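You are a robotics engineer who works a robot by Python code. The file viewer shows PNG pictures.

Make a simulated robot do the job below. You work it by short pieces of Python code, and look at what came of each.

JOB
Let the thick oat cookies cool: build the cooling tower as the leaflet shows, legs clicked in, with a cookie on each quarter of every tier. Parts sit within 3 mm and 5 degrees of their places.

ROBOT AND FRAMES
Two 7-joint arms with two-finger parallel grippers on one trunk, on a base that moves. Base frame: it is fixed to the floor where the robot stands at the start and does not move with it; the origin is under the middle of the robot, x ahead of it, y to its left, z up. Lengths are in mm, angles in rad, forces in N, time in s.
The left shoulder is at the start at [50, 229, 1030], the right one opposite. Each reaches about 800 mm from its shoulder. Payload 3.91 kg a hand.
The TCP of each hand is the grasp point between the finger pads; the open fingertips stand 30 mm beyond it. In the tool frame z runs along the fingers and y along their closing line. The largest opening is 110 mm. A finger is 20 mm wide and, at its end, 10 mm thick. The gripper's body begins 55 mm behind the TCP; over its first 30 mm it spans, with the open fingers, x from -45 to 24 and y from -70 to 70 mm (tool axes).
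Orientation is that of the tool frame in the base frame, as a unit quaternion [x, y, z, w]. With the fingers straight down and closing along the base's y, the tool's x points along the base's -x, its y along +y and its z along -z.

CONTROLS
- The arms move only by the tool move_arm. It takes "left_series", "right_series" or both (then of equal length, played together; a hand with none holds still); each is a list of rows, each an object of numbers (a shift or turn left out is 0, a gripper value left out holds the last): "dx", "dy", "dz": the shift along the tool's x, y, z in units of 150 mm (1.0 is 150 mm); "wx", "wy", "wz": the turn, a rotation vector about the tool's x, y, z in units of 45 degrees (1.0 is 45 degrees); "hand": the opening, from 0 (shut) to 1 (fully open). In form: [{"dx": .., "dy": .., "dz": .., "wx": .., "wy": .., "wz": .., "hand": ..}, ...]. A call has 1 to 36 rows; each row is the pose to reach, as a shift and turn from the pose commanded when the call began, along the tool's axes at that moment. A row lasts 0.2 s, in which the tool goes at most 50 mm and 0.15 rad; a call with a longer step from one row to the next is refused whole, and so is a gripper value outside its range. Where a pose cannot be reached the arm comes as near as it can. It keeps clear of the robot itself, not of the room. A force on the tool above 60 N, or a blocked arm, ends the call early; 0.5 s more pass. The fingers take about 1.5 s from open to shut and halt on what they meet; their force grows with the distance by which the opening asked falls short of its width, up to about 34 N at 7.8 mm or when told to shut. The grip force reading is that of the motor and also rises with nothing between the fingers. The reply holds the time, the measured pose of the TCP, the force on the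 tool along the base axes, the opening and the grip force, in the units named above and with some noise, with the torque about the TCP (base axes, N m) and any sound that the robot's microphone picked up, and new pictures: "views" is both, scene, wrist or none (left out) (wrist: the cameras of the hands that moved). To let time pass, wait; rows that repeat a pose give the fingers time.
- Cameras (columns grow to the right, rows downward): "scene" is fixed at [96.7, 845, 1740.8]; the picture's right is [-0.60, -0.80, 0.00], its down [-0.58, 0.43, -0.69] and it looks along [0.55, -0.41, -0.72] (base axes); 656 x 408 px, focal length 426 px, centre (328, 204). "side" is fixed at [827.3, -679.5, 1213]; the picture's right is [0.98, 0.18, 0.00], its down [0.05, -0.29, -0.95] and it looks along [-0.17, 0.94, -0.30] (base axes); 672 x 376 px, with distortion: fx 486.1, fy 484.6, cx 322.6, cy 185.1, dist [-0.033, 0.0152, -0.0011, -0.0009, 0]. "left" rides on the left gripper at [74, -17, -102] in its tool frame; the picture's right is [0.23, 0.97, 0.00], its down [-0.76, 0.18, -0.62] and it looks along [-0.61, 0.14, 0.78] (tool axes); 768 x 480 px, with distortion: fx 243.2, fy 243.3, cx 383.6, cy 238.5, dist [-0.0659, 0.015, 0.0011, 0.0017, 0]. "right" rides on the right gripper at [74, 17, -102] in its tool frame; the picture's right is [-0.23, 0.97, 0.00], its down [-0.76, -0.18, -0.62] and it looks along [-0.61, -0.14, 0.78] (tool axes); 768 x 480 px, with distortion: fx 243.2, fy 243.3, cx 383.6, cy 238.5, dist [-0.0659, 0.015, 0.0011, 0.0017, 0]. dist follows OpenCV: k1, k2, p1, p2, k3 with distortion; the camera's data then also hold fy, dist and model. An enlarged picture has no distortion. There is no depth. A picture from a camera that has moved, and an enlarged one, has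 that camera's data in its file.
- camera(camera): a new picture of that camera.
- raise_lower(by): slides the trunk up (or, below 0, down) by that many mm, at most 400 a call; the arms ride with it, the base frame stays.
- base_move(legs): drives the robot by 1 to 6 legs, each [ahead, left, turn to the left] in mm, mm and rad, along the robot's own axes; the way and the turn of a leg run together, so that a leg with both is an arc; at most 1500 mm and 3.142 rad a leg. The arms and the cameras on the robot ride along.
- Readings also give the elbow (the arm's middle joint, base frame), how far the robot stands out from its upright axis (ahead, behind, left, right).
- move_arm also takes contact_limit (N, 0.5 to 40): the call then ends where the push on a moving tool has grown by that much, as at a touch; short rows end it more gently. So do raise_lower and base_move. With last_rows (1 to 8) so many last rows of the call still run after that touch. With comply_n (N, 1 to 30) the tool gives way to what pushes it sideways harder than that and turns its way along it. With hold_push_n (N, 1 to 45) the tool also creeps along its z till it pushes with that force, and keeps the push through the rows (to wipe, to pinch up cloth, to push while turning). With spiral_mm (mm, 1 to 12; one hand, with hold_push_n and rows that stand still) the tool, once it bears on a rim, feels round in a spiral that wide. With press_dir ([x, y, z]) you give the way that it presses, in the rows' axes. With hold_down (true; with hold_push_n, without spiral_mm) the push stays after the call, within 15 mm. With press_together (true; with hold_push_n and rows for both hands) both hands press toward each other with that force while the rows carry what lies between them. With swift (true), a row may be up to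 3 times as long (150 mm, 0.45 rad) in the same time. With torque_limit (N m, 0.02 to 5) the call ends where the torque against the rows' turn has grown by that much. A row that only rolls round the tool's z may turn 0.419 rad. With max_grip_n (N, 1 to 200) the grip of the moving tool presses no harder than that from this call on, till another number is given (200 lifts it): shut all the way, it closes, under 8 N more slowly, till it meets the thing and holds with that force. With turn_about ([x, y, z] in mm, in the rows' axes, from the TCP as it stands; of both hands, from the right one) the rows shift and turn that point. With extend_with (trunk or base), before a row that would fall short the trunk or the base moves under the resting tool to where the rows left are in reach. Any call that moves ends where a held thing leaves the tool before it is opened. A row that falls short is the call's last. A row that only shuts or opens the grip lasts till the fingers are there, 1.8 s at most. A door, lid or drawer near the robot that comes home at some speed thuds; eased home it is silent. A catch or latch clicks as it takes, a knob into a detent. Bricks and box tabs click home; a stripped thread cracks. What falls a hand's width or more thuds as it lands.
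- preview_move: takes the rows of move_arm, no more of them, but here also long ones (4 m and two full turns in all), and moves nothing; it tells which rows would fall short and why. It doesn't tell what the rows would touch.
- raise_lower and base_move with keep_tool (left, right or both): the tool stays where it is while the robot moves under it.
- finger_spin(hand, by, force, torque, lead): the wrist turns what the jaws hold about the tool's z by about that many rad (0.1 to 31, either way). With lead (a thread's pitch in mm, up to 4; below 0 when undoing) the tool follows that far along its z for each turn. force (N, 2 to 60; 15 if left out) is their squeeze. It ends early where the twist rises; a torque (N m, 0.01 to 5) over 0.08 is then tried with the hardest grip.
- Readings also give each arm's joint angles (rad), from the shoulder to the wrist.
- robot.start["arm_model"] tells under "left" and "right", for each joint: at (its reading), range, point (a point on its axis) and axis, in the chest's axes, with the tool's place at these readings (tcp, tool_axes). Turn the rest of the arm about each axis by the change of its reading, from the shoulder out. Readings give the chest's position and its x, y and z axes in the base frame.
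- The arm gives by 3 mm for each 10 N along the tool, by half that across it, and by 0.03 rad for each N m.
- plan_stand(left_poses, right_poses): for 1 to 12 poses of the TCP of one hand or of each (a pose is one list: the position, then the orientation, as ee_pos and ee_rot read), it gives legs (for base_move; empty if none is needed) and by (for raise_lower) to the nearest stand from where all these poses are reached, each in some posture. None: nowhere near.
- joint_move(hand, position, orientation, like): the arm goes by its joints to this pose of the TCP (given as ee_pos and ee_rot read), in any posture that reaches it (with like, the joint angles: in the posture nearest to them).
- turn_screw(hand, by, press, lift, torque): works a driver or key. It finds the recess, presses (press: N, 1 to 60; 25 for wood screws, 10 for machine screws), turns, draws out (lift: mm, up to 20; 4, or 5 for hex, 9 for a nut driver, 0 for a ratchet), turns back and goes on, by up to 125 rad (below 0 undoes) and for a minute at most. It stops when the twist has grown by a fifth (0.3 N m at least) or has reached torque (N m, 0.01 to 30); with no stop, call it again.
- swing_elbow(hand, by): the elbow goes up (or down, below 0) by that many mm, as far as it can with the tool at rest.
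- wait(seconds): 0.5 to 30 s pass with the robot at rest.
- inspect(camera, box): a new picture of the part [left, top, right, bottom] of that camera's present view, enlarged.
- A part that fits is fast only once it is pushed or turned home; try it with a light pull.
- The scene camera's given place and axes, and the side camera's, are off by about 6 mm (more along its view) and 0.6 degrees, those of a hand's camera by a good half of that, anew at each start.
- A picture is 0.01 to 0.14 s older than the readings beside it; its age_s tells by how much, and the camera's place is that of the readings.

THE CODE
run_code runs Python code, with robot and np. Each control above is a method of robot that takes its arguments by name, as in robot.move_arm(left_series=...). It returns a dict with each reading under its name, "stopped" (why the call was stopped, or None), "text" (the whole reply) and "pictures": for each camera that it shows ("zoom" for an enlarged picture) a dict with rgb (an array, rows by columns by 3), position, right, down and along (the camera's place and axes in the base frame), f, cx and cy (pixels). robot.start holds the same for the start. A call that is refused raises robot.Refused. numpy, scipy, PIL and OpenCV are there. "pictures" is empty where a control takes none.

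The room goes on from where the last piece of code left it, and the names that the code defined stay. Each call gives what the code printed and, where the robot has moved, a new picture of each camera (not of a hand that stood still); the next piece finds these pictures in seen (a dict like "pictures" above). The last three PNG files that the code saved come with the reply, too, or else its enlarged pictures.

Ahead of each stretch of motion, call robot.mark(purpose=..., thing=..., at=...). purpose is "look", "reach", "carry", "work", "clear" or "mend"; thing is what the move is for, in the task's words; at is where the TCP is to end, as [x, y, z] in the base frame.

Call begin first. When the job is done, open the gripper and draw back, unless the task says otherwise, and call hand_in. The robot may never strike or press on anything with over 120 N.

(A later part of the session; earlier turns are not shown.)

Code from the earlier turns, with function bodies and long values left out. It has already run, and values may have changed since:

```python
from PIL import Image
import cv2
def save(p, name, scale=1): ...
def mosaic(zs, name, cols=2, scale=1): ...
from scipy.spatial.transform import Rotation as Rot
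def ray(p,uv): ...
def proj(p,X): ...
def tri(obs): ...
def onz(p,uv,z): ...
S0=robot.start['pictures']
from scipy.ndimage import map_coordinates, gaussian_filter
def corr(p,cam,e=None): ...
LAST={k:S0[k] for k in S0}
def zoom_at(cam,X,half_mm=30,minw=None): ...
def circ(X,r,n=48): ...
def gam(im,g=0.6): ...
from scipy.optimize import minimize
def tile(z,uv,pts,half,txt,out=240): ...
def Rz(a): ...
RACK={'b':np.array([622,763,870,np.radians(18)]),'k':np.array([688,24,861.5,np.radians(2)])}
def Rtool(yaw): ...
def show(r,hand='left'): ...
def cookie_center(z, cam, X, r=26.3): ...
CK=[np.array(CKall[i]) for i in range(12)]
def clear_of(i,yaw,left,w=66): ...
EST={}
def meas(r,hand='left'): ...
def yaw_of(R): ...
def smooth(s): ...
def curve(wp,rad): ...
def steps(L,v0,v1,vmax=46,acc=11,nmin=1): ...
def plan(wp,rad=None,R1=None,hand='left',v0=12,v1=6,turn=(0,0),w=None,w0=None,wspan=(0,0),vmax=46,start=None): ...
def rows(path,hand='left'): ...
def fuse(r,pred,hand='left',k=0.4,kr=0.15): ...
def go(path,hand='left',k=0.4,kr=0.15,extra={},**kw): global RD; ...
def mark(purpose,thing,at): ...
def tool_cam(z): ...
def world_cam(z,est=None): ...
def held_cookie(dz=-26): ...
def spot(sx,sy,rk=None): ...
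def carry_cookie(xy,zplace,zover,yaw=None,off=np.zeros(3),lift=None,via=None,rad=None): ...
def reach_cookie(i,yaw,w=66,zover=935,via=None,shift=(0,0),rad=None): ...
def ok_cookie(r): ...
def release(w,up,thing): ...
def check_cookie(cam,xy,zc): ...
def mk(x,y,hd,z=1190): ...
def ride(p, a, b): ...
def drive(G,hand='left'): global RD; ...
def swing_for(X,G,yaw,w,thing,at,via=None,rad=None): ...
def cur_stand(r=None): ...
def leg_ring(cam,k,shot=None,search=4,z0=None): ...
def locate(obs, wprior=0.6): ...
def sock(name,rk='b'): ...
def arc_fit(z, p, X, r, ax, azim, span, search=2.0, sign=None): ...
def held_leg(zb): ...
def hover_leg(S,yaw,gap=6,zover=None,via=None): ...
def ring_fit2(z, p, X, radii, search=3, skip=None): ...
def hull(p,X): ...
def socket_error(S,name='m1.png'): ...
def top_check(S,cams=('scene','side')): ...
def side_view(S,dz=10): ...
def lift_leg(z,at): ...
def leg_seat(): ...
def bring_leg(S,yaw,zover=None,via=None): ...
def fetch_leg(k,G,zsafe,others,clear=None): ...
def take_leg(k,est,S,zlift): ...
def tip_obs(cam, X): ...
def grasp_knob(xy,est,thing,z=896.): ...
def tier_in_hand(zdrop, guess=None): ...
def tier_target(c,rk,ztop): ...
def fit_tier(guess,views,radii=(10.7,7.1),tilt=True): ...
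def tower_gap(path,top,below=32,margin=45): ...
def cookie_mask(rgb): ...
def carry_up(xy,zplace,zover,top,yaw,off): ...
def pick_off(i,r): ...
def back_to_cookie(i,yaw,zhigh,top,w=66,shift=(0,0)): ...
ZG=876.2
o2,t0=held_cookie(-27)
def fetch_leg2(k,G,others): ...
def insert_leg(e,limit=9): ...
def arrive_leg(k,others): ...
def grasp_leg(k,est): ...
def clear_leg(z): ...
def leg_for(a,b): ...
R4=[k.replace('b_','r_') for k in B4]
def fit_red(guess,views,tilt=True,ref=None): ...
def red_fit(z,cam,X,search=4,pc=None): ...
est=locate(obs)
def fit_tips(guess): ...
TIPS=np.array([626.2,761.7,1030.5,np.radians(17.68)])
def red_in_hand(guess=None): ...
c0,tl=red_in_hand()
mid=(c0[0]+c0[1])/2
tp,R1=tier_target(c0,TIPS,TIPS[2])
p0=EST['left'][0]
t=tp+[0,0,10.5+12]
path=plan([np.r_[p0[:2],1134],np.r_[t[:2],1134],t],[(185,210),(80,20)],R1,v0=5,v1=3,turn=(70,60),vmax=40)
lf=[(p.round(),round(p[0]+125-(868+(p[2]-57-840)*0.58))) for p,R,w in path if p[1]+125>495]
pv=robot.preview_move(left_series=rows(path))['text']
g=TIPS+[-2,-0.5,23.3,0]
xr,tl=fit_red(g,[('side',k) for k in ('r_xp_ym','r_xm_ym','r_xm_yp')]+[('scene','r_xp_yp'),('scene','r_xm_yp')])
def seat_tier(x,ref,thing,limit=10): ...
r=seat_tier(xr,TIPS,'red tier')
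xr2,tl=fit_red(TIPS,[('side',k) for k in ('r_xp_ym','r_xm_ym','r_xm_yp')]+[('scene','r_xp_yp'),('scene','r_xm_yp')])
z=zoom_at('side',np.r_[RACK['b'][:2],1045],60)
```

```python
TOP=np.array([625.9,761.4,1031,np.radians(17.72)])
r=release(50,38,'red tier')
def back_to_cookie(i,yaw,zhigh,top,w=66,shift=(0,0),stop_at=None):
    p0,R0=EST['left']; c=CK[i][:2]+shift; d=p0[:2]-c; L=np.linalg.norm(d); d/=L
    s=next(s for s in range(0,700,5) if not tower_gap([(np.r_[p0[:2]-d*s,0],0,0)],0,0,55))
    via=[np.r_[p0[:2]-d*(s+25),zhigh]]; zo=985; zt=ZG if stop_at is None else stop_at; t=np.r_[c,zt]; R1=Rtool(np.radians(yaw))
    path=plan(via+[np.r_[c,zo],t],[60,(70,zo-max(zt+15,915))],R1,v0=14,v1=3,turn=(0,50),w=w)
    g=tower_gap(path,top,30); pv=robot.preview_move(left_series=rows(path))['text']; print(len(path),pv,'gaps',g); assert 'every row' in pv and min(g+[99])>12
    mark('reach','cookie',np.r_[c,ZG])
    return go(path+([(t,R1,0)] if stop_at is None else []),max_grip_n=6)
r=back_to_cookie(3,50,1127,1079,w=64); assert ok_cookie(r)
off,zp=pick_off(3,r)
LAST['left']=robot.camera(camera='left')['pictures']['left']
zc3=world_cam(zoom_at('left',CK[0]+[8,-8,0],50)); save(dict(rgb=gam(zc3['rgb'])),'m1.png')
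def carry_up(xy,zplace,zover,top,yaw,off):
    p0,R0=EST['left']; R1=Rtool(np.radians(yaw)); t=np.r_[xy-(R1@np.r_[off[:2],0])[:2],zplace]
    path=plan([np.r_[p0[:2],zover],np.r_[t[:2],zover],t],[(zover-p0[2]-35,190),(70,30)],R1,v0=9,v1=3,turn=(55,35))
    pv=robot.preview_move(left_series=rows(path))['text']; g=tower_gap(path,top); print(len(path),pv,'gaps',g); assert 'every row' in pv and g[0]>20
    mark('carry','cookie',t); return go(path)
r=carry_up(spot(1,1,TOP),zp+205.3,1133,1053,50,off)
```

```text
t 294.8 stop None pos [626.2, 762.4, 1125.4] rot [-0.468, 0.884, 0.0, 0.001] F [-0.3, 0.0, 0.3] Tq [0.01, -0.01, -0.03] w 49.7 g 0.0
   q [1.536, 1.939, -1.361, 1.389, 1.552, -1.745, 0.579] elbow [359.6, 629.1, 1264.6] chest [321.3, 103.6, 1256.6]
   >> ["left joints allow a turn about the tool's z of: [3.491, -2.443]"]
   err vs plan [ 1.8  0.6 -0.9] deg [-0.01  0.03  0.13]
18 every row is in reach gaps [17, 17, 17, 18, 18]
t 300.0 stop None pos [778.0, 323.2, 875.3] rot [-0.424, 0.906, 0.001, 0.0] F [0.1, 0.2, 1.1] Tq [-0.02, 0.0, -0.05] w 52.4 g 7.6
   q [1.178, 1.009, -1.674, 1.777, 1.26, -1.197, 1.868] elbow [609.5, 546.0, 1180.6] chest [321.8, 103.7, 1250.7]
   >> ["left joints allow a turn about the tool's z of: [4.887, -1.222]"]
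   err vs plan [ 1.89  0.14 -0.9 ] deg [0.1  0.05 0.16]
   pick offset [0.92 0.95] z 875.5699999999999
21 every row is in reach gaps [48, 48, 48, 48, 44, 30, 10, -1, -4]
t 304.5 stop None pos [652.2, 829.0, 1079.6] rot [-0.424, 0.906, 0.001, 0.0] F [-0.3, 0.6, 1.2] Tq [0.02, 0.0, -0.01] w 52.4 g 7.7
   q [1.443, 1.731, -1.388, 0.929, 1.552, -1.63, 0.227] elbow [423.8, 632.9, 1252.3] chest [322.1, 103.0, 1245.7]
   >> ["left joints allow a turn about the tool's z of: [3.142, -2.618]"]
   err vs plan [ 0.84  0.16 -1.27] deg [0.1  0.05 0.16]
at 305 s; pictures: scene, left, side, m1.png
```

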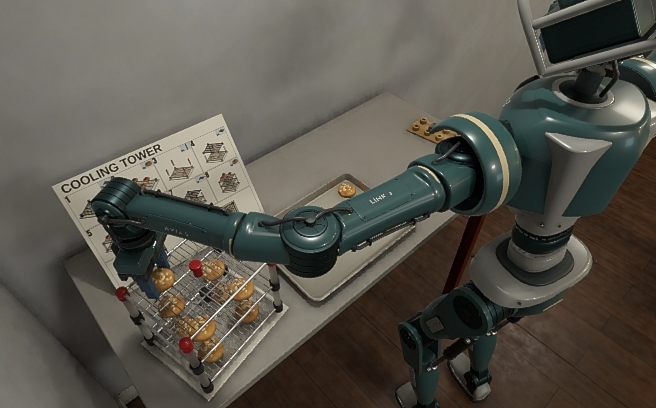

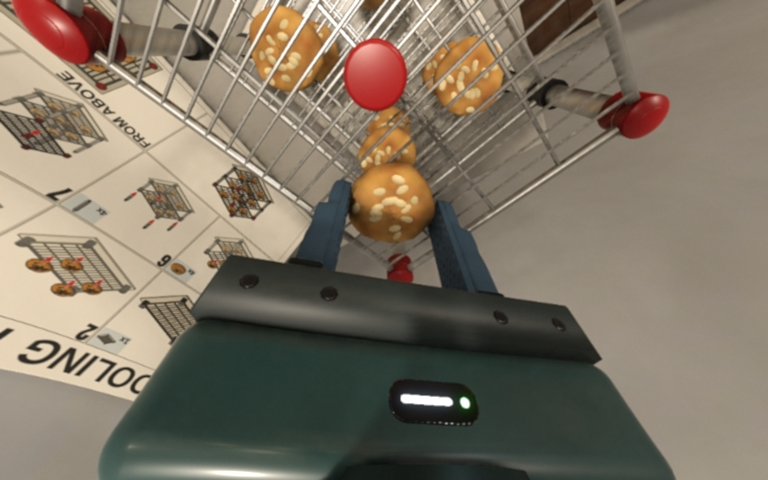

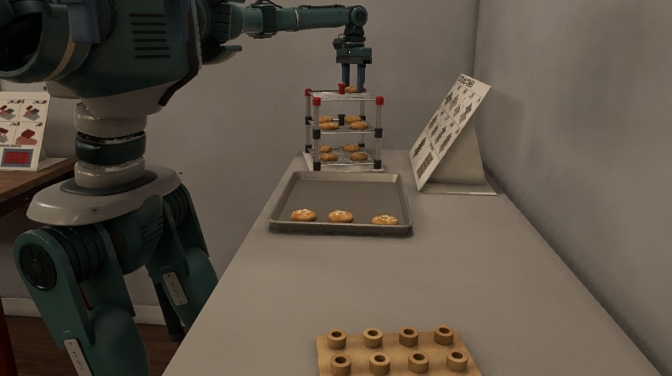

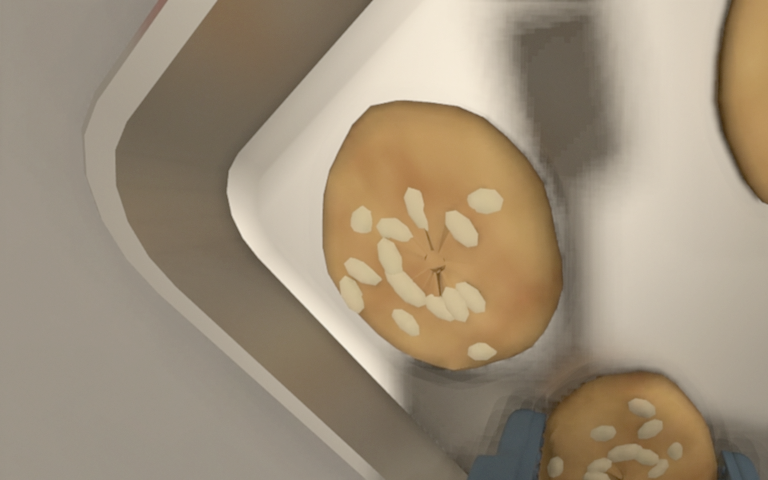

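```python
pc=corr(zc3,'left')
edge=[(372,0),(300,84),(240,151),(229,175),(228,200),(240,235),(300,298),(410,414),(460,465)]
rim=[(215,0),(160,70),(122,130),(116,165),(125,205),(150,250),(260,360),(385,478)]
E=np.array([onz(pc,u,843.8) for u in edge]);Rm_=np.array([onz(pc,u,862) for u in rim]); print(E[:,:2].round(1).tolist());print(Rm_[:,:2].round(1).tolist())
Xc,uv,ar,h=cookie_center(zc3,'left',np.r_[CK[0][:2],849.5],27); print(Xc,ar,CK[0])
Hc=np.array([onz(pc,u,849.5) for u in h])
import matplotlib; matplotlib.use('Agg'); import matplotlib.pyplot as plt
fig,ax=plt.subplots(figsize=(7,7)); ax.plot(E[:,0],E[:,1],'k.-');ax.plot(Rm_[:,0],Rm_[:,1],'g.-');ax.plot(*np.vstack([Hc,Hc[:1]])[:,:2].T,'orange'); ax.plot(*circ(Xc,27.2)[:,:2].T,'y:')
for yaw,col in((50,'b'),(-40,'r')):
    for s in(-1,1):
        q=np.array([[-10,s*30.5,0],[10,s*30.5,0],[10,s*40.5,0],[-10,s*40.5,0],[-10,s*30.5,0]])@Rz(np.radians(yaw)).T+Xc; ax.plot(q[:,0],q[:,1],col)
ax.set_aspect('equal');ax.grid();fig.savefig('m1.png',dpi=100)
```

```text
[[776.7, 212.3], [798.3, 214.5], [818.6, 216.2], [824.5, 218.0], [828.8, 221.0], [832.4, 227.0], [830.9, 243.4], [827.7, 280.8], [825.5, 301.5]]
[[795.3, 205.7], [811.4, 206.9], [825.5, 208.8], [831.7, 211.5], [836.6, 216.2], [839.8, 223.4], [838.9, 249.8], [836.0, 288.5]]
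[789.66 252.36 849.5 ] 0.9869428494915677 [789.96 251.96 848.5 ]
Traceback (most recent call last):
  File "code80", line 7, in <module>
    import matplotlib; matplotlib.use('Agg'); import matplotlib.pyplot as plt
    ^^^^^^^^^^^^^^^^^
ModuleNotFoundError: No module named 'matplotlib'
at 305 s; pictures: none, as the robot has not moved
```

```python
im=np.full((800,800,3),255,np.uint8); T_=lambda q:(np.c_[(q[:,0]-745)*8,(305-q[:,1])*8]).astype(np.int32)
cv2.polylines(im,[T_(E)],False,(0,0,0),2);cv2.polylines(im,[T_(Rm_)],False,(0,150,0),2);cv2.polylines(im,[T_(Hc)],True,(230,140,0),2);cv2.polylines(im,[T_(circ(Xc,27.2))],True,(200,200,0),1)
for yaw,col in((50,(0,0,255)),(-40,(255,0,0))):
    for s in(-1,1):
        q=np.array([[-10,s*30.5,0],[10,s*30.5,0],[10,s*40.5,0],[-10,s*40.5,0]])@Rz(np.radians(yaw)).T+Xc; cv2.polylines(im,[T_(q)],True,col,2)
Image.fromarray(im).save('m1.png')
poly=np.float32(np.vstack([[[700,204.5]],E[:,:2],[[815,400],[700,400]]]))
for yaw in range(40,66,5):
    q=np.array([[-10,-40.5,0],[10,-40.5,0]])@Rz(np.radians(yaw)).T+Xc; d=Rz(np.radians(yaw))[:,1]
    print(yaw,[round(cv2.pointPolygonTest(poly,(float(a),float(b)),True),1) for a,b,_ in q],'cookie reach toward corner %.1f'%np.max(-(Hc-Xc)@d))
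```

```text
40 [-0.4, 8.1] cookie reach toward corner 26.5
45 [1.0, 6.7] cookie reach toward corner 26.8
50 [2.8, 4.6] cookie reach toward corner 27.3
55 [4.8, 2.9] cookie reach toward corner 27.6
60 [6.6, 1.4] cookie reach toward corner 28.1
65 [8.0, 0.3] cookie reach toward corner 28.4
at 305 s; pictures: m1.png
```

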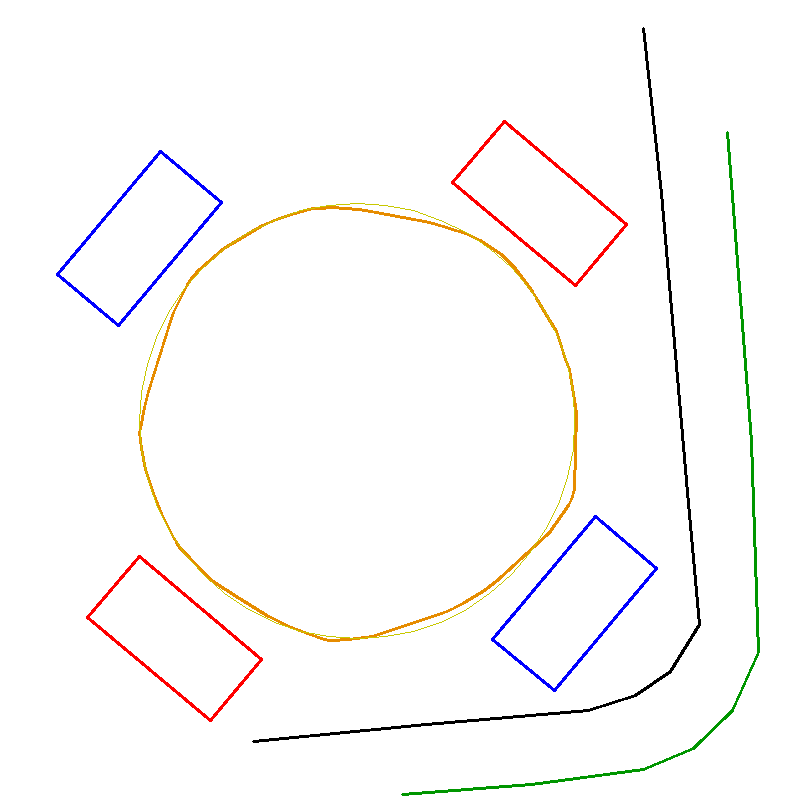

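```python
CK[0]=np.array([789.8,252.2,848.5])
r=release(62,46,'cookie')
r=back_to_cookie(0,52,1127,1079,w=62,stop_at=901)
LAST['left']=robot.camera(camera='left')['pictures']['left']
z=world_cam(zoom_at('left',CK[0],48)); Xc,uv,ar,h=cookie_center(z,'left',np.r_[CK[0][:2],849.5],27); e=Xc[:2]-EST['left'][0][:2]; print('cookie - hand',e,ar)
Image.fromarray(tile(z,uv,np.repeat(h,2,0),300,'',600)).save('m1.png')
```

```text
t 307.1 stop None pos [651.4, 827.5, 1126.9] rot [-0.424, 0.906, 0.0, 0.0] F [-0.2, 0.2, 0.1] Tq [0.0, -0.04, 0.02] w 62.6 g 0.0
   q [1.473, 1.702, -1.204, 0.897, 1.41, -1.789, 0.209] elbow [432.3, 629.7, 1256.6] chest [322.1, 103.0, 1245.6]
   >> ["left joints allow a turn about the tool's z of: [3.142, -2.793]"]
   err vs plan [-0.3  -1.41  0.54] deg [-0.02 -0.01  0.13]
20 every row is in reach gaps [17, 18, 18, 18, 18, 18]
t 311.4 stop None pos [789.3, 252.4, 900.9] rot [-0.438, 0.899, 0.0, -0.001] F [-0.3, 0.2, -0.5] Tq [0.01, 0.0, 0.0] w 62.6 g 0.1
   q [1.182, 0.834, -1.559, 1.754, 1.258, -1.351, 2.014] elbow [643.2, 504.3, 1162.0] chest [322.1, 104.2, 1246.7]
   >> ["left joints allow a turn about the tool's z of: [5.061, -1.047]"]
   err vs plan [-0.5  0.2 -0.1] deg [-0.05  0.1  -0.05]
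cookie - hand [-0.04 -0.72] 1.0374269768940094
at 311 s; pictures: scene, left, side, m1.png
```

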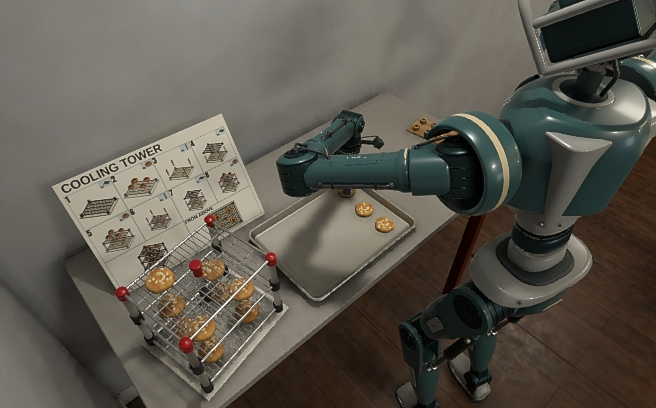

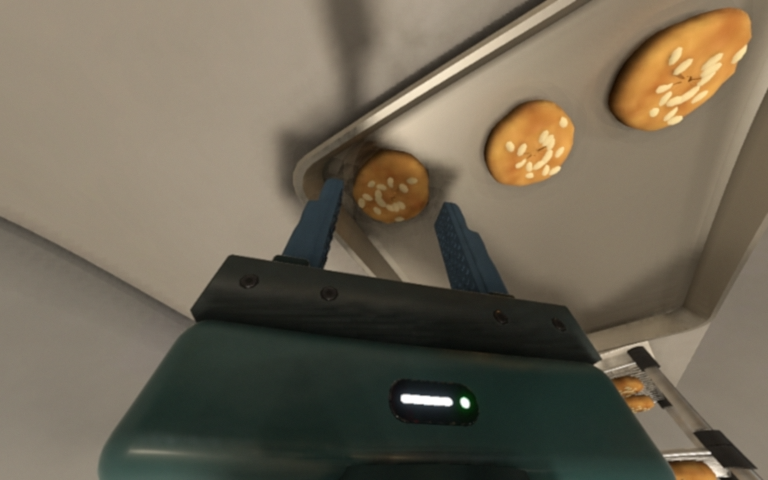

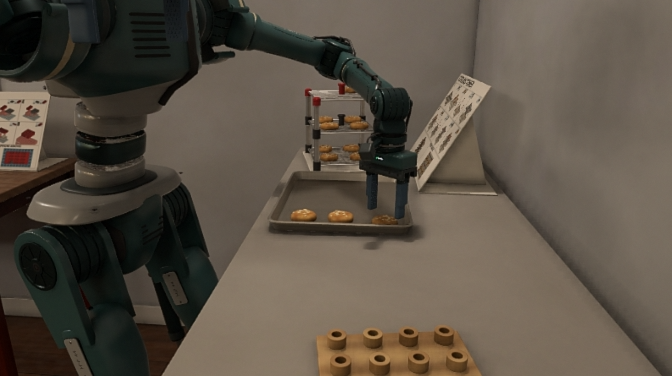

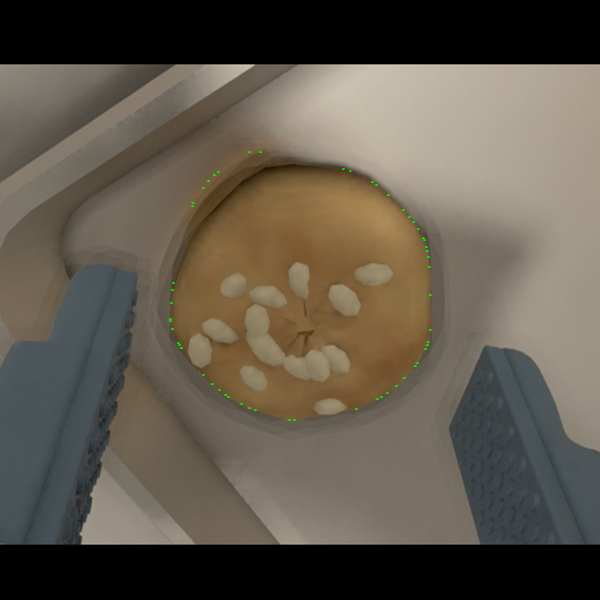

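```python
p0,R0=EST['left']; t=np.r_[p0[:2],876.5]
mark('reach','cookie',t)
r=go(plan([t],v0=6,v1=3,vmax=10)+[(t,R0,0)],max_grip_n=6); assert ok_cookie(r)
off,zp=pick_off(0,r)
r=carry_up(spot(-1,1,TOP),zp+205.2,1133,1053,50,off)
```

```text
t 313.4 stop None pos [788.8, 251.3, 875.4] rot [-0.438, 0.899, 0.0, 0.0] F [0.5, -0.3, 0.3] Tq [0.02, 0.0, 0.0] w 52.9 g 7.7
   q [1.134, 0.815, -1.571, 1.714, 1.222, -1.304, 2.007] elbow [639.3, 496.3, 1151.2] chest [322.1, 104.1, 1246.7]
   >> ["left joints allow a turn about the tool's z of: [5.061, -1.047]"]
   err vs plan [-0.8  -0.98 -1.1 ] deg [ 0.01 -0.02 -0.04]
   pick offset [-0.95 -0.23] z 875.73
23 every row is in reach gaps [48, 48, 48, 48, 43, 29, 10, -1, -4]
t 318.5 stop None pos [566.4, 801.0, 1081.3] rot [-0.427, 0.904, 0.001, -0.002] F [-0.6, -0.5, -0.8] Tq [-0.01, 0.01, 0.0] w 52.8 g 8.0
   q [1.463, 2.053, -1.452, 1.323, 1.611, -1.609, 0.307] elbow [326.9, 621.8, 1264.0] chest [321.8, 103.2, 1244.2]
   >> ["left joints allow a turn about the tool's z of: [3.316, -2.618]"]
   err vs plan [0.06 0.37 0.37] deg [0.01 0.26 0.57]
at 318 s; pictures: scene, left, side
```

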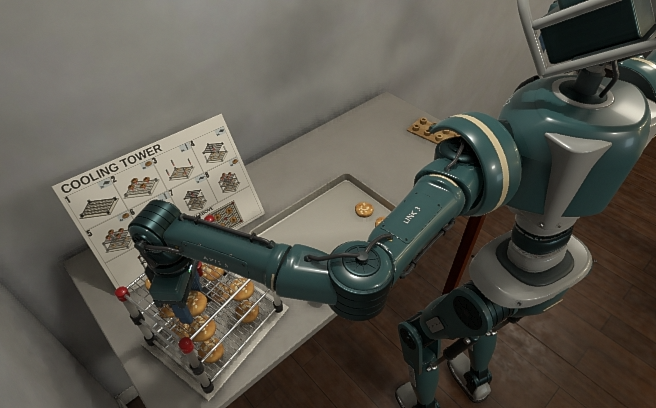

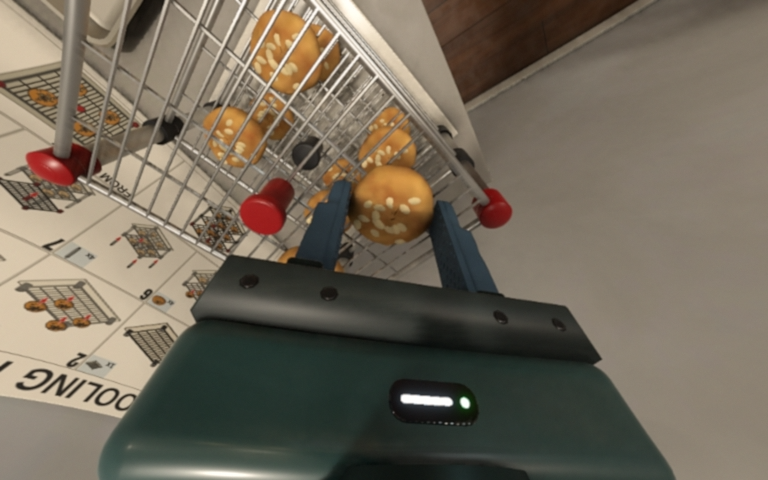

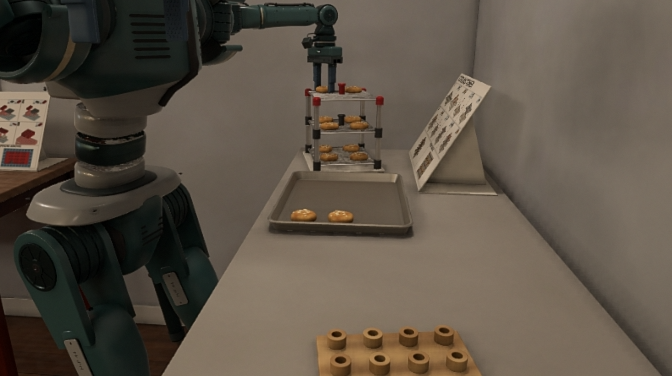

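```python
r=release(63,46,'cookie')
r=back_to_cookie(2,48,1127,1079,w=65); assert ok_cookie(r)
off,zp=pick_off(2,r); o2,t0=held_cookie(-27); Image.fromarray(t0).save('m1.png')
r=carry_up(spot(1,-1,TOP),zp+205.2,1125,1053,48,off)
```

```text
t 320.1 stop None pos [566.9, 801.3, 1126.6] rot [-0.422, 0.907, 0.001, -0.002] F [0.0, 0.7, 0.1] Tq [0.02, 0.04, -0.02] w 62.9 g 0.1
   q [1.429, 2.039, -1.279, 1.295, 1.585, -1.749, 0.291] elbow [331.2, 620.5, 1263.7] chest [322.1, 104.4, 1242.9]
   >> ["left joints allow a turn about the tool's z of: [3.142, -2.618]"]
   err vs plan [ 0.54  0.52 -0.48] deg [ 0.01  0.22 -0.18]
19 left hand would fall short: row 10, 11, 12, 13, 14, 15, 16, 17, 18 (row 10: joint 4 at its end (1 is at the shoulder); short by 10.0 mm and 0.0 rad; another posture of the arm reaches the last pose; with extend_with the robot looks for a place from which the rows are in reach) gaps [18, 18, 18, 18, 18, 18]
Traceback (most recent call last):
  File "code84", line 2, in <module>
    r=back_to_cookie(2,48,1127,1079,w=65); assert ok_cookie(r)
  File "code79", line 8, in back_to_cookie
    g=tower_gap(path,top,30); pv=robot.preview_move(left_series=rows(path))['text']; print(len(path),pv,'gaps',g); assert 'every row' in pv and min(g+[99])>12
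                                                                                                                          ^^^^^^^^^^^^^^^^^^^^^^^^^^^^^^^^^^^^
AssertionError
at 320 s; pictures: scene, left, side
```

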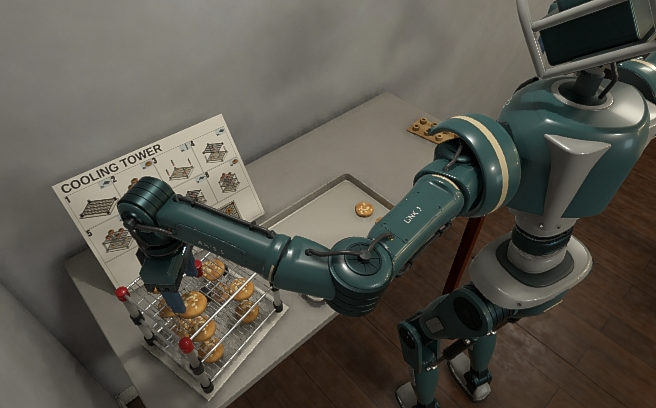

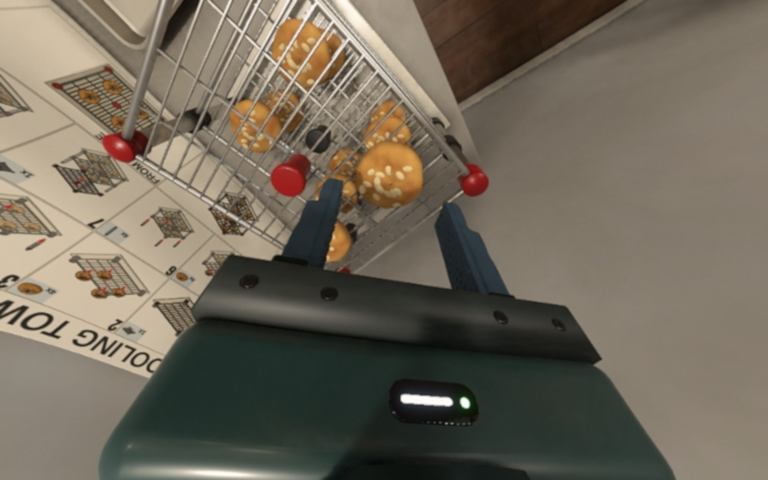

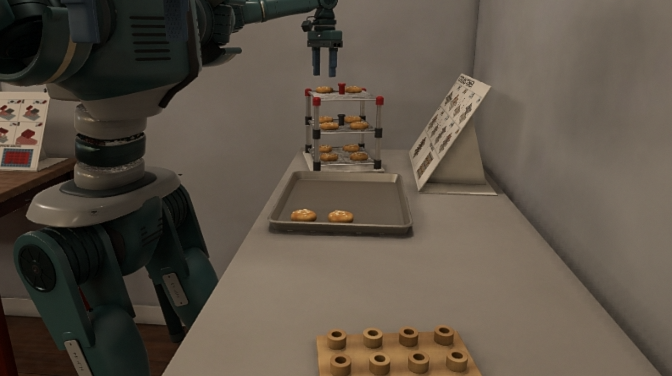

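```python
a=cur_stand(); SH=a['c']+Rz(a['h'])@np.array([50,229,0])
def mind(path): return min(np.linalg.norm(p+[0,0,190]-SH) for p,R,w in path).round()
c=CK[2][:2]; t=np.r_[c,ZG]; R1=Rtool(np.radians(48))
path=plan([[655,540,1127],[690,350,1010],np.r_[c,935],t],[70,90,(50,30)],R1,v0=14,v1=3,turn=(0,50),w=65)
g=tower_gap(path,1079,30); pv=robot.preview_move(left_series=rows(path))['text']; print(len(path),pv,g,mind(path)); print(np.array([p for p,_,_ in path[-6:]]))
assert 'every row' in pv and min(g)>12
mark('reach','cookie',t); r=go(path+[(t,R1,0)],max_grip_n=6); assert ok_cookie(r)
off,zp=pick_off(2,r); o2,t0=held_cookie(-27); Image.fromarray(t0).save('m1.png')
p0,R0=EST['left']; t=np.r_[spot(1,-1,TOP)-(R1@off)[:2],zp+205.2]
path=plan([np.r_[p0[:2],938],[690,345,1020],[700,520,1125],np.r_[t[:2],1125],t],[(30,50),90,80,(70,30)],R1,v0=9,v1=3)
g=tower_gap(path,1053); pv=robot.preview_move(left_series=rows(path))['text']; print(len(path),pv,g,mind(path)); assert 'every row' in pv and g[0]>20
mark('carry','cookie',t); r=go(path)
```

```text
20 every row is in reach [18, 18, 18, 18, 18, 18] 257.0
[[642.17 284.68 958.45]
 [626.59 263.42 934.46]
 [620.38 254.93 909.37]
 [620.24 254.74 890.07]
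 [620.24 254.74 879.01]
 [620.24 254.74 876.2 ]]
t 325.7 stop None pos [621.2, 254.3, 874.9] rot [-0.406, 0.914, 0.002, -0.001] F [0.6, 0.9, 0.2] Tq [0.05, 0.01, -0.01] w 52.1 g 7.2
   q [1.002, 0.988, -1.702, 2.281, 0.927, -1.344, 2.384] elbow [598.7, 542.8, 1144.7] chest [321.5, 104.1, 1248.2]
   >> ["left joints allow a turn about the tool's z of: [5.76, -0.698]"]
   err vs plan [ 0.96 -0.44 -1.3 ] deg [ 0.16  0.2  -0.1 ]
   pick offset [0.22 0.71] z 875.29
cookie in hand (tool axes) [ 1.88 -1.13 27.  ] area 1.09
19 every row is in reach [40, 40, 37, 26, 9, -2, -5] 255.0
t 329.9 stop None pos [686.8, 721.9, 1081.2] rot [-0.406, 0.914, 0.001, -0.001] F [1.0, 1.1, -0.3] Tq [-0.04, -0.03, 0.01] w 52.1 g 7.5
   q [1.428, 1.812, -1.389, 1.422, 1.595, -1.62, 0.606] elbow [400.6, 632.0, 1254.5] chest [323.5, 104.2, 1244.7]
   >> ["left joints allow a turn about the tool's z of: [3.491, -2.269]"]
   err vs plan [1.8  0.29 0.71] deg [ 0.06  0.15 -0.1 ]
at 330 s; pictures: scene, left, side, m1.png
```

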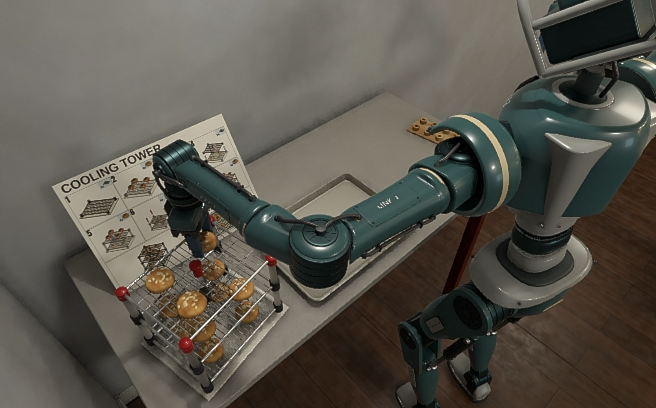

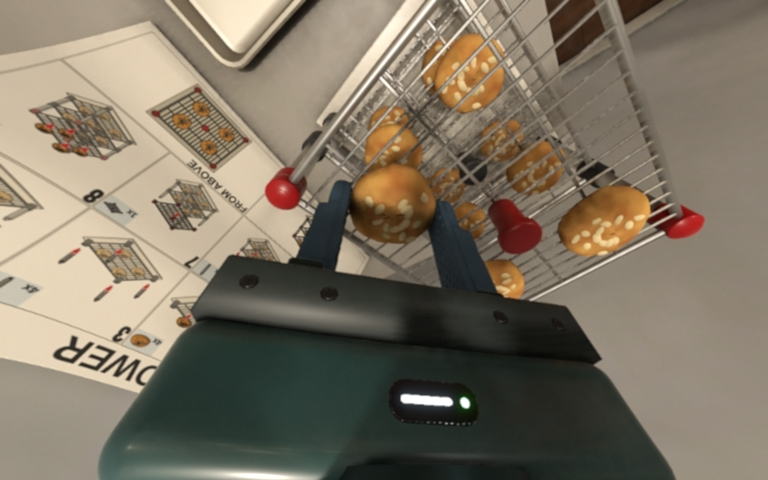

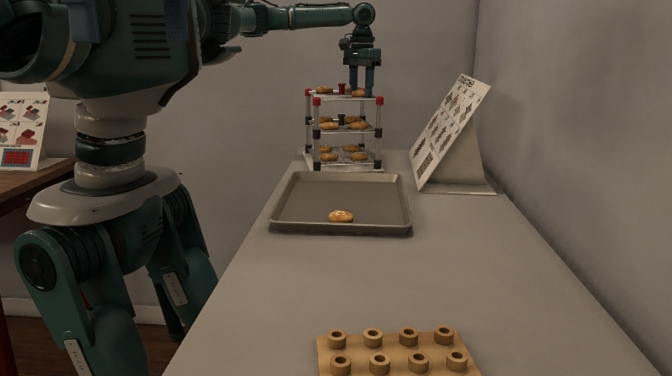

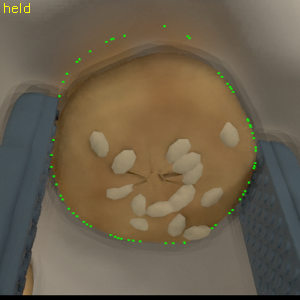

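```python
r=release(63,42,'cookie')
r=back_to_cookie(1,48,1122,1066,w=66); assert ok_cookie(r)
off,zp=pick_off(1,r); o2,t0=held_cookie(-27); Image.fromarray(t0).save('m1.png')
r=carry_up(spot(-1,-1,TOP),zp+205.0,1126,1053,48,off)
```

```text
t 331.4 stop None pos [686.3, 721.0, 1122.1] rot [-0.406, 0.914, 0.001, -0.001] F [0.5, 0.3, 0.0] Tq [0.0, -0.01, -0.01] w 63.2 g 0.0
   q [1.447, 1.798, -1.265, 1.407, 1.566, -1.758, 0.606] elbow [402.1, 630.5, 1254.4] chest [323.5, 104.2, 1244.7]
   >> ["left joints allow a turn about the tool's z of: [3.491, -2.269]"]
   err vs plan [ 0.58 -0.73 -0.67] deg [ 0.05  0.13 -0.08]
17 every row is in reach gaps [27, 26, 26]
t 336.4 stop None pos [698.1, 260.8, 875.0] rot [-0.407, 0.913, 0.0, 0.0] F [-0.3, 0.0, 0.1] Tq [0.03, -0.01, -0.01] w 52.3 g 7.7
   q [1.089, 0.962, -1.648, 2.059, 1.091, -1.297, 2.168] elbow [613.2, 535.4, 1159.2] chest [320.7, 104.4, 1247.0]
   >> ["left joints allow a turn about the tool's z of: [5.411, -0.873]"]
   err vs plan [-0.28 -0.85 -1.2 ] deg [0.   0.   0.05]
   pick offset [-0.57  0.25] z 875.36
cookie in hand (tool axes) [ 1.31 -0.88 27.  ] area 1.06
19 every row is in reach gaps [41, 38, 28, 10, -2, -5]
t 340.5 stop None pos [600.9, 694.2, 1080.2] rot [-0.407, 0.913, 0.0, 0.0] F [0.6, 0.5, 2.5] Tq [0.01, -0.01, 0.0] w 52.3 g 7.8
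   q [1.485, 2.108, -1.456, 1.756, 1.623, -1.602, 0.642] elbow [313.2, 619.2, 1258.5] chest [322.1, 102.8, 1244.5]
   >> ["left joints allow a turn about the tool's z of: [3.491, -2.269]"]
   err vs plan [ 0.25 -0.04 -0.16] deg [0.   0.   0.05]
at 341 s; pictures: scene, left, side, m1.png
```

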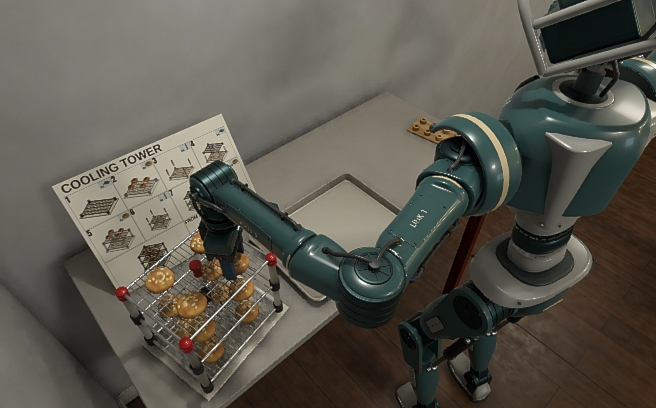

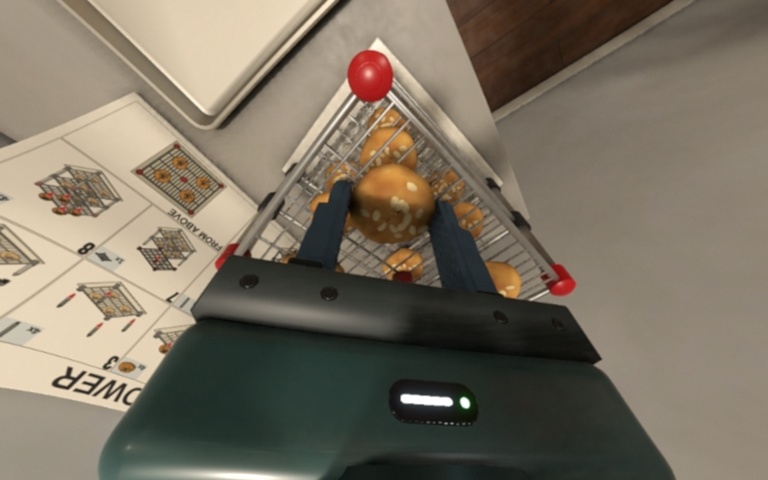

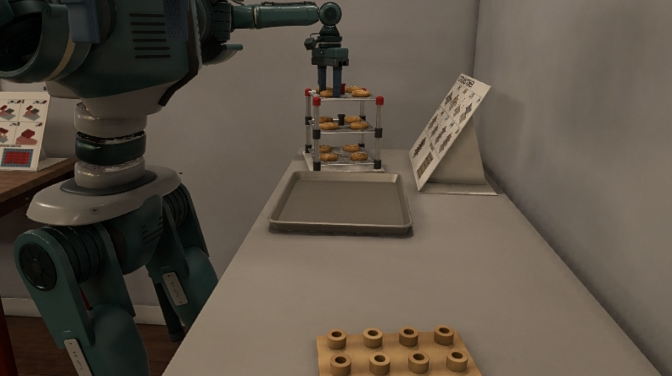

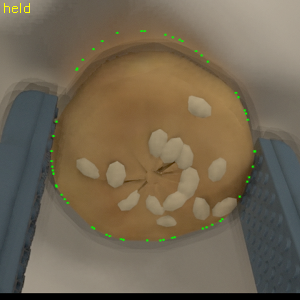

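```python
p0,R0=EST['left']; t=np.array([730,300,1135.])
path=[(p0,R0,64)]+plan([np.r_[p0[:2],1138],t],[(18,50)],v0=10,v1=10,w=110,w0=64,wspan=(60,100))
pv=robot.preview_move(left_series=rows(path))['text']; print(pv,tower_gap(path,1066,30),mind(path)); assert 'every row' in pv
mark('clear','cookie',t); r=go(path,max_grip_n=200)
LAST['side']=robot.camera(camera='side')['pictures']['side'];LAST['scene']=robot.camera(camera='scene')['pictures']['scene']
xr3,tl=fit_red(TOP,[('side',k) for k in ('r_xp_ym','r_xm_ym','r_xm_yp')]+[('scene',k) for k in R4])
z=zoom_at('scene',np.r_[TOP[:2],1045],125); im=gam(z['rgb']).copy()
for s in [(1,1),(1,-1),(-1,1),(-1,-1)]:
    for u in proj(corr(z,'scene'),circ(np.r_[spot(*s,TOP),1054],27)): cv2.circle(im,tuple((u*8).astype(int)),5,(0,255,0),-1,cv2.LINE_AA,3)
mosaic([im],'m1.png',1,2)
z=zoom_at('side',np.r_[TOP[:2],962],135); mosaic([gam(z['rgb'])],'m2.png',1,2)
```

```text
every row is in reach [-16, -6, 15, 38, 42, 41] 312.0
t 344.1 stop None pos [730.3, 298.7, 1135.7] rot [-0.407, 0.913, 0.002, 0.001] F [0.3, -0.2, -0.6] Tq [0.0, -0.01, 0.0] w 108.9 g 0.0
   q [1.478, 1.084, -1.189, 2.121, 1.691, -1.855, 2.039] elbow [608.3, 559.3, 1242.8] chest [321.9, 102.8, 1247.4]
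   >> ["left joints allow a turn about the tool's z of: [5.061, -0.873]"]
   err vs plan [ 0.3 -1.3  0.7] deg [ 0.26 -0.01  0.05]
   red tier [ 625.87  761.23 1031.19] yaw 17.73 tilt [0.04 0.06] res 0.15 n 7
at 344 s; pictures: scene, left, side, m1.png, m2.png
```

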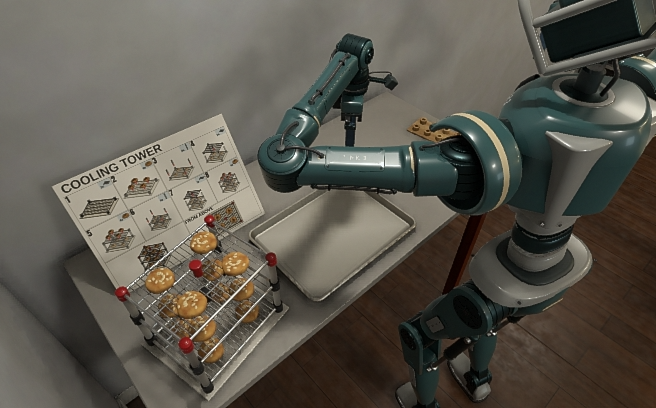

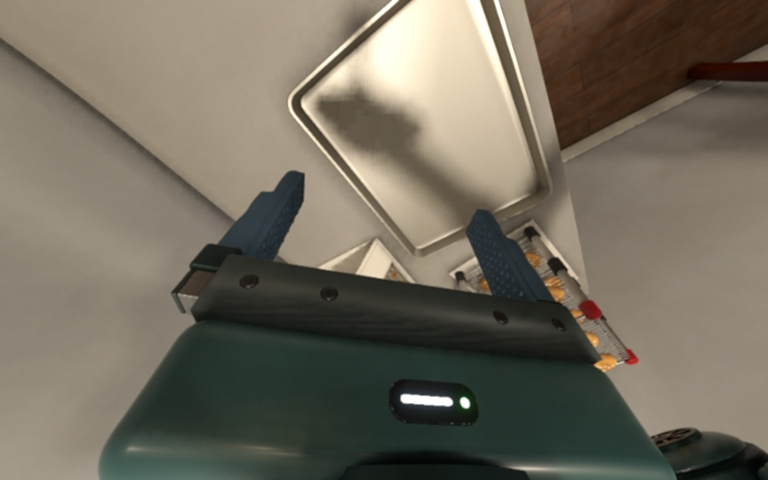

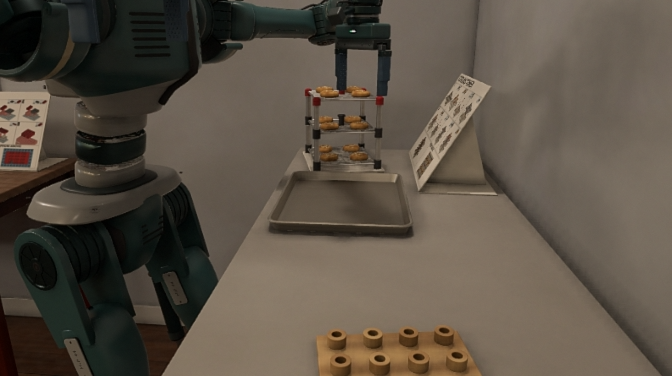

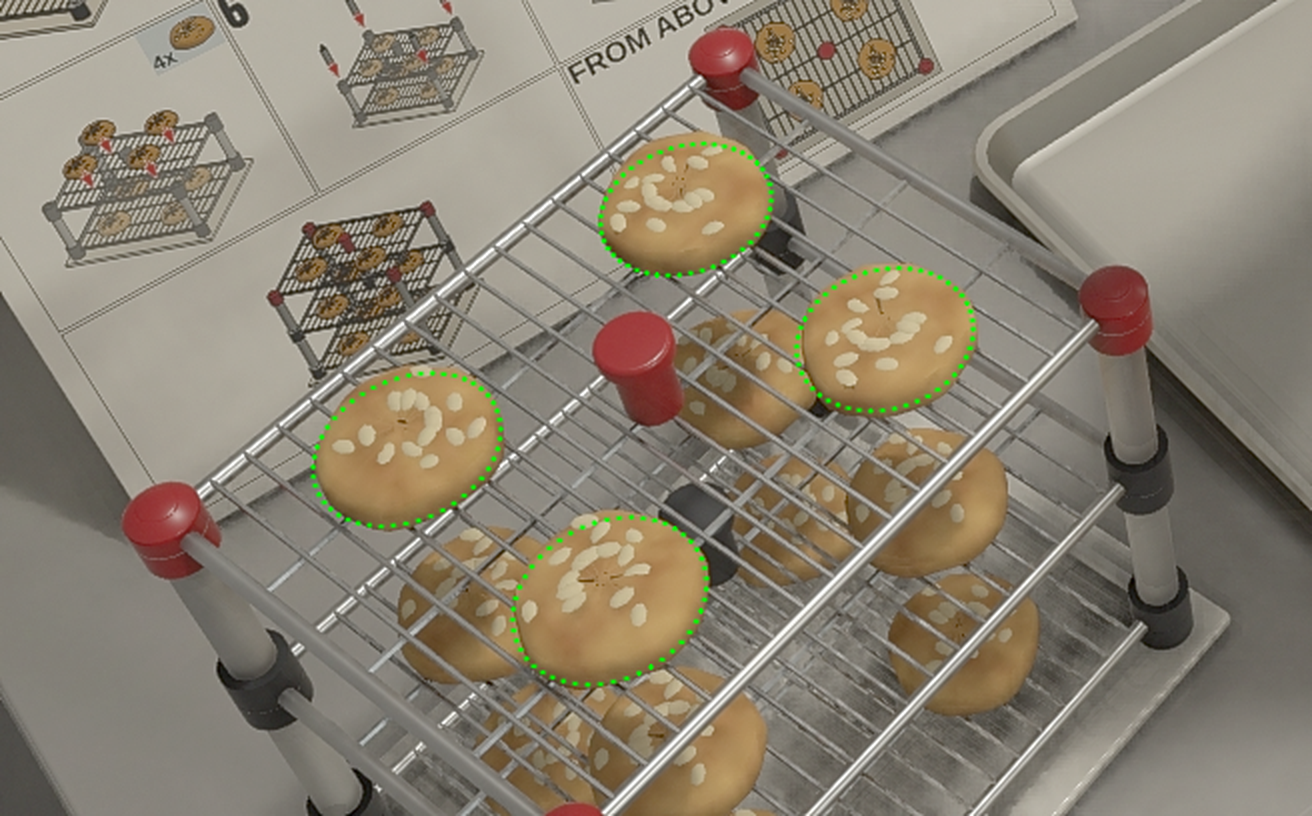

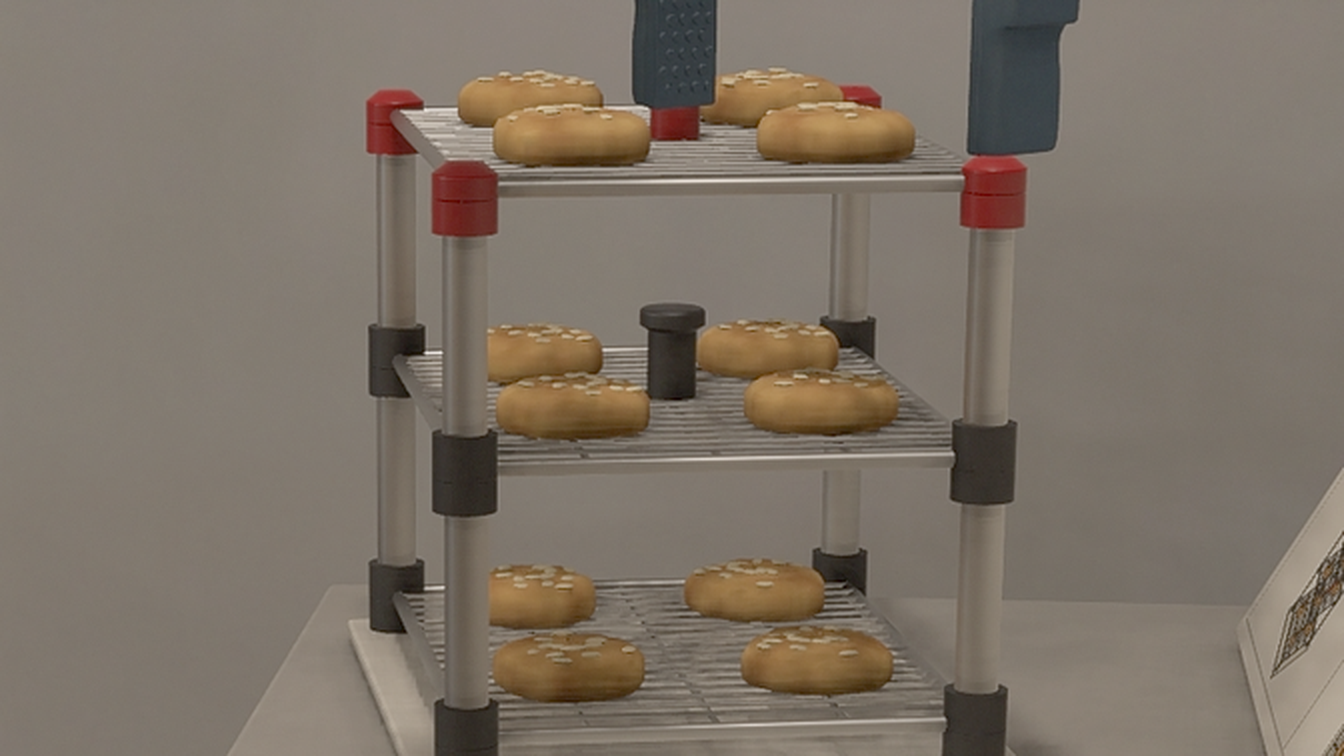

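```python
def edge_cookie(cam,X):
    z=zoom_at(cam,X,42); p=corr(z,cam)
    prof=[(-6.5,25),(-4,26.8),(0,27),(3,26),(6,22),(8.5,15),(10,2)]
    q=proj(p,np.vstack([circ(X+[0,0,a],b,60) for a,b in prof])); h=cv2.convexHull(q.astype(np.float32))[:,0].astype(float); h=np.vstack([h,h[:1]])
    S_=np.r_[0,np.cumsum(np.linalg.norm(np.diff(h,axis=0),axis=1))]; s=np.linspace(0,S_[-1],90,endpoint=False)
    pts=np.c_[np.interp(s,S_,h[:,0]),np.interp(s,S_,h[:,1])]; t=np.roll(pts,-1,0)-np.roll(pts,1,0); n=np.c_[t[:,1],-t[:,0]]; n/=np.linalg.norm(n,axis=1)[:,None]; n*=np.sign(np.sum(n*(pts-pts.mean(0)),1))[:,None]
    pxmm=p['f']/np.dot(X-p['position'],p['along']); rgb=z['rgb'].astype(float); o=np.clip((rgb[...,0]-rgb[...,2])/(rgb[...,0]+rgb[...,2]+10),0.2,0.45); sig=1.0*pxmm
    gx,gy=gaussian_filter(o,sig,order=(0,1)),gaussian_filter(o,sig,order=(1,0))
    f=lambda v:np.mean(map_coordinates(gx,[(pts+v)[:,1],(pts+v)[:,0]],order=1)*n[:,0]+map_coordinates(gy,[(pts+v)[:,1],(pts+v)[:,0]],order=1)*n[:,1])
    v=minimize(f,[0,0],method='Nelder-Mead',options=dict(initial_simplex=[[0,0],[2,0],[0,2]],xatol=.02,fatol=1e-9)).x
    return p,proj(p,X)[0]+v,v/pxmm
for name,rk,zc in [('base',RACK['b'],870),('middle',np.r_[TIPS[:2],0,TIPS[3]],962),('top',xr3[:4],1054.2)]:
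    for s in [(1,1),(1,-1),(-1,1),(-1,-1)]:
        X=np.r_[spot(*s,rk),zc]; a=edge_cookie('side',X); msg='side view across %.1f'%a[2][0]
        if name=='top':
            b=edge_cookie('scene',X); msg+='  both: %s'%(tri([a[:2],b[:2]])[0]-X)
        print(name,s,msg)
now=robot.camera(camera='side')['pictures']['side']['rgb'].astype(float); d=np.abs(now-S0['side']['rgb']).mean(2)
mosaic([gam(S0['side']['rgb'][60:,250:560]),gam(now[60:,250:560].astype(np.uint8)),np.repeat(np.clip(d[60:,250:560]*4,0,255).astype(np.uint8)[...,None],3,2)],'m1.png',3,1.8)
```

```text
base (1, 1) side view across -0.8
base (1, -1) side view across -0.1
base (-1, 1) side view across -0.7
base (-1, -1) side view across -1.1
middle (1, 1) side view across 1.0
middle (1, -1) side view across -0.9
middle (-1, 1) side view across 0.5
middle (-1, -1) side view across -0.1
top (1, 1) side view across 3.1  both: [ 2.56 -0.71 -0.63]
top (1, -1) side view across 2.3  both: [ 2.35 -0.7  -0.1 ]
top (-1, 1) side view across 0.0  both: [0.09 0.01 0.66]
top (-1, -1) side view across -0.6  both: [-0.45 -0.15 -0.  ]
at 344 s; pictures: m1.png
```

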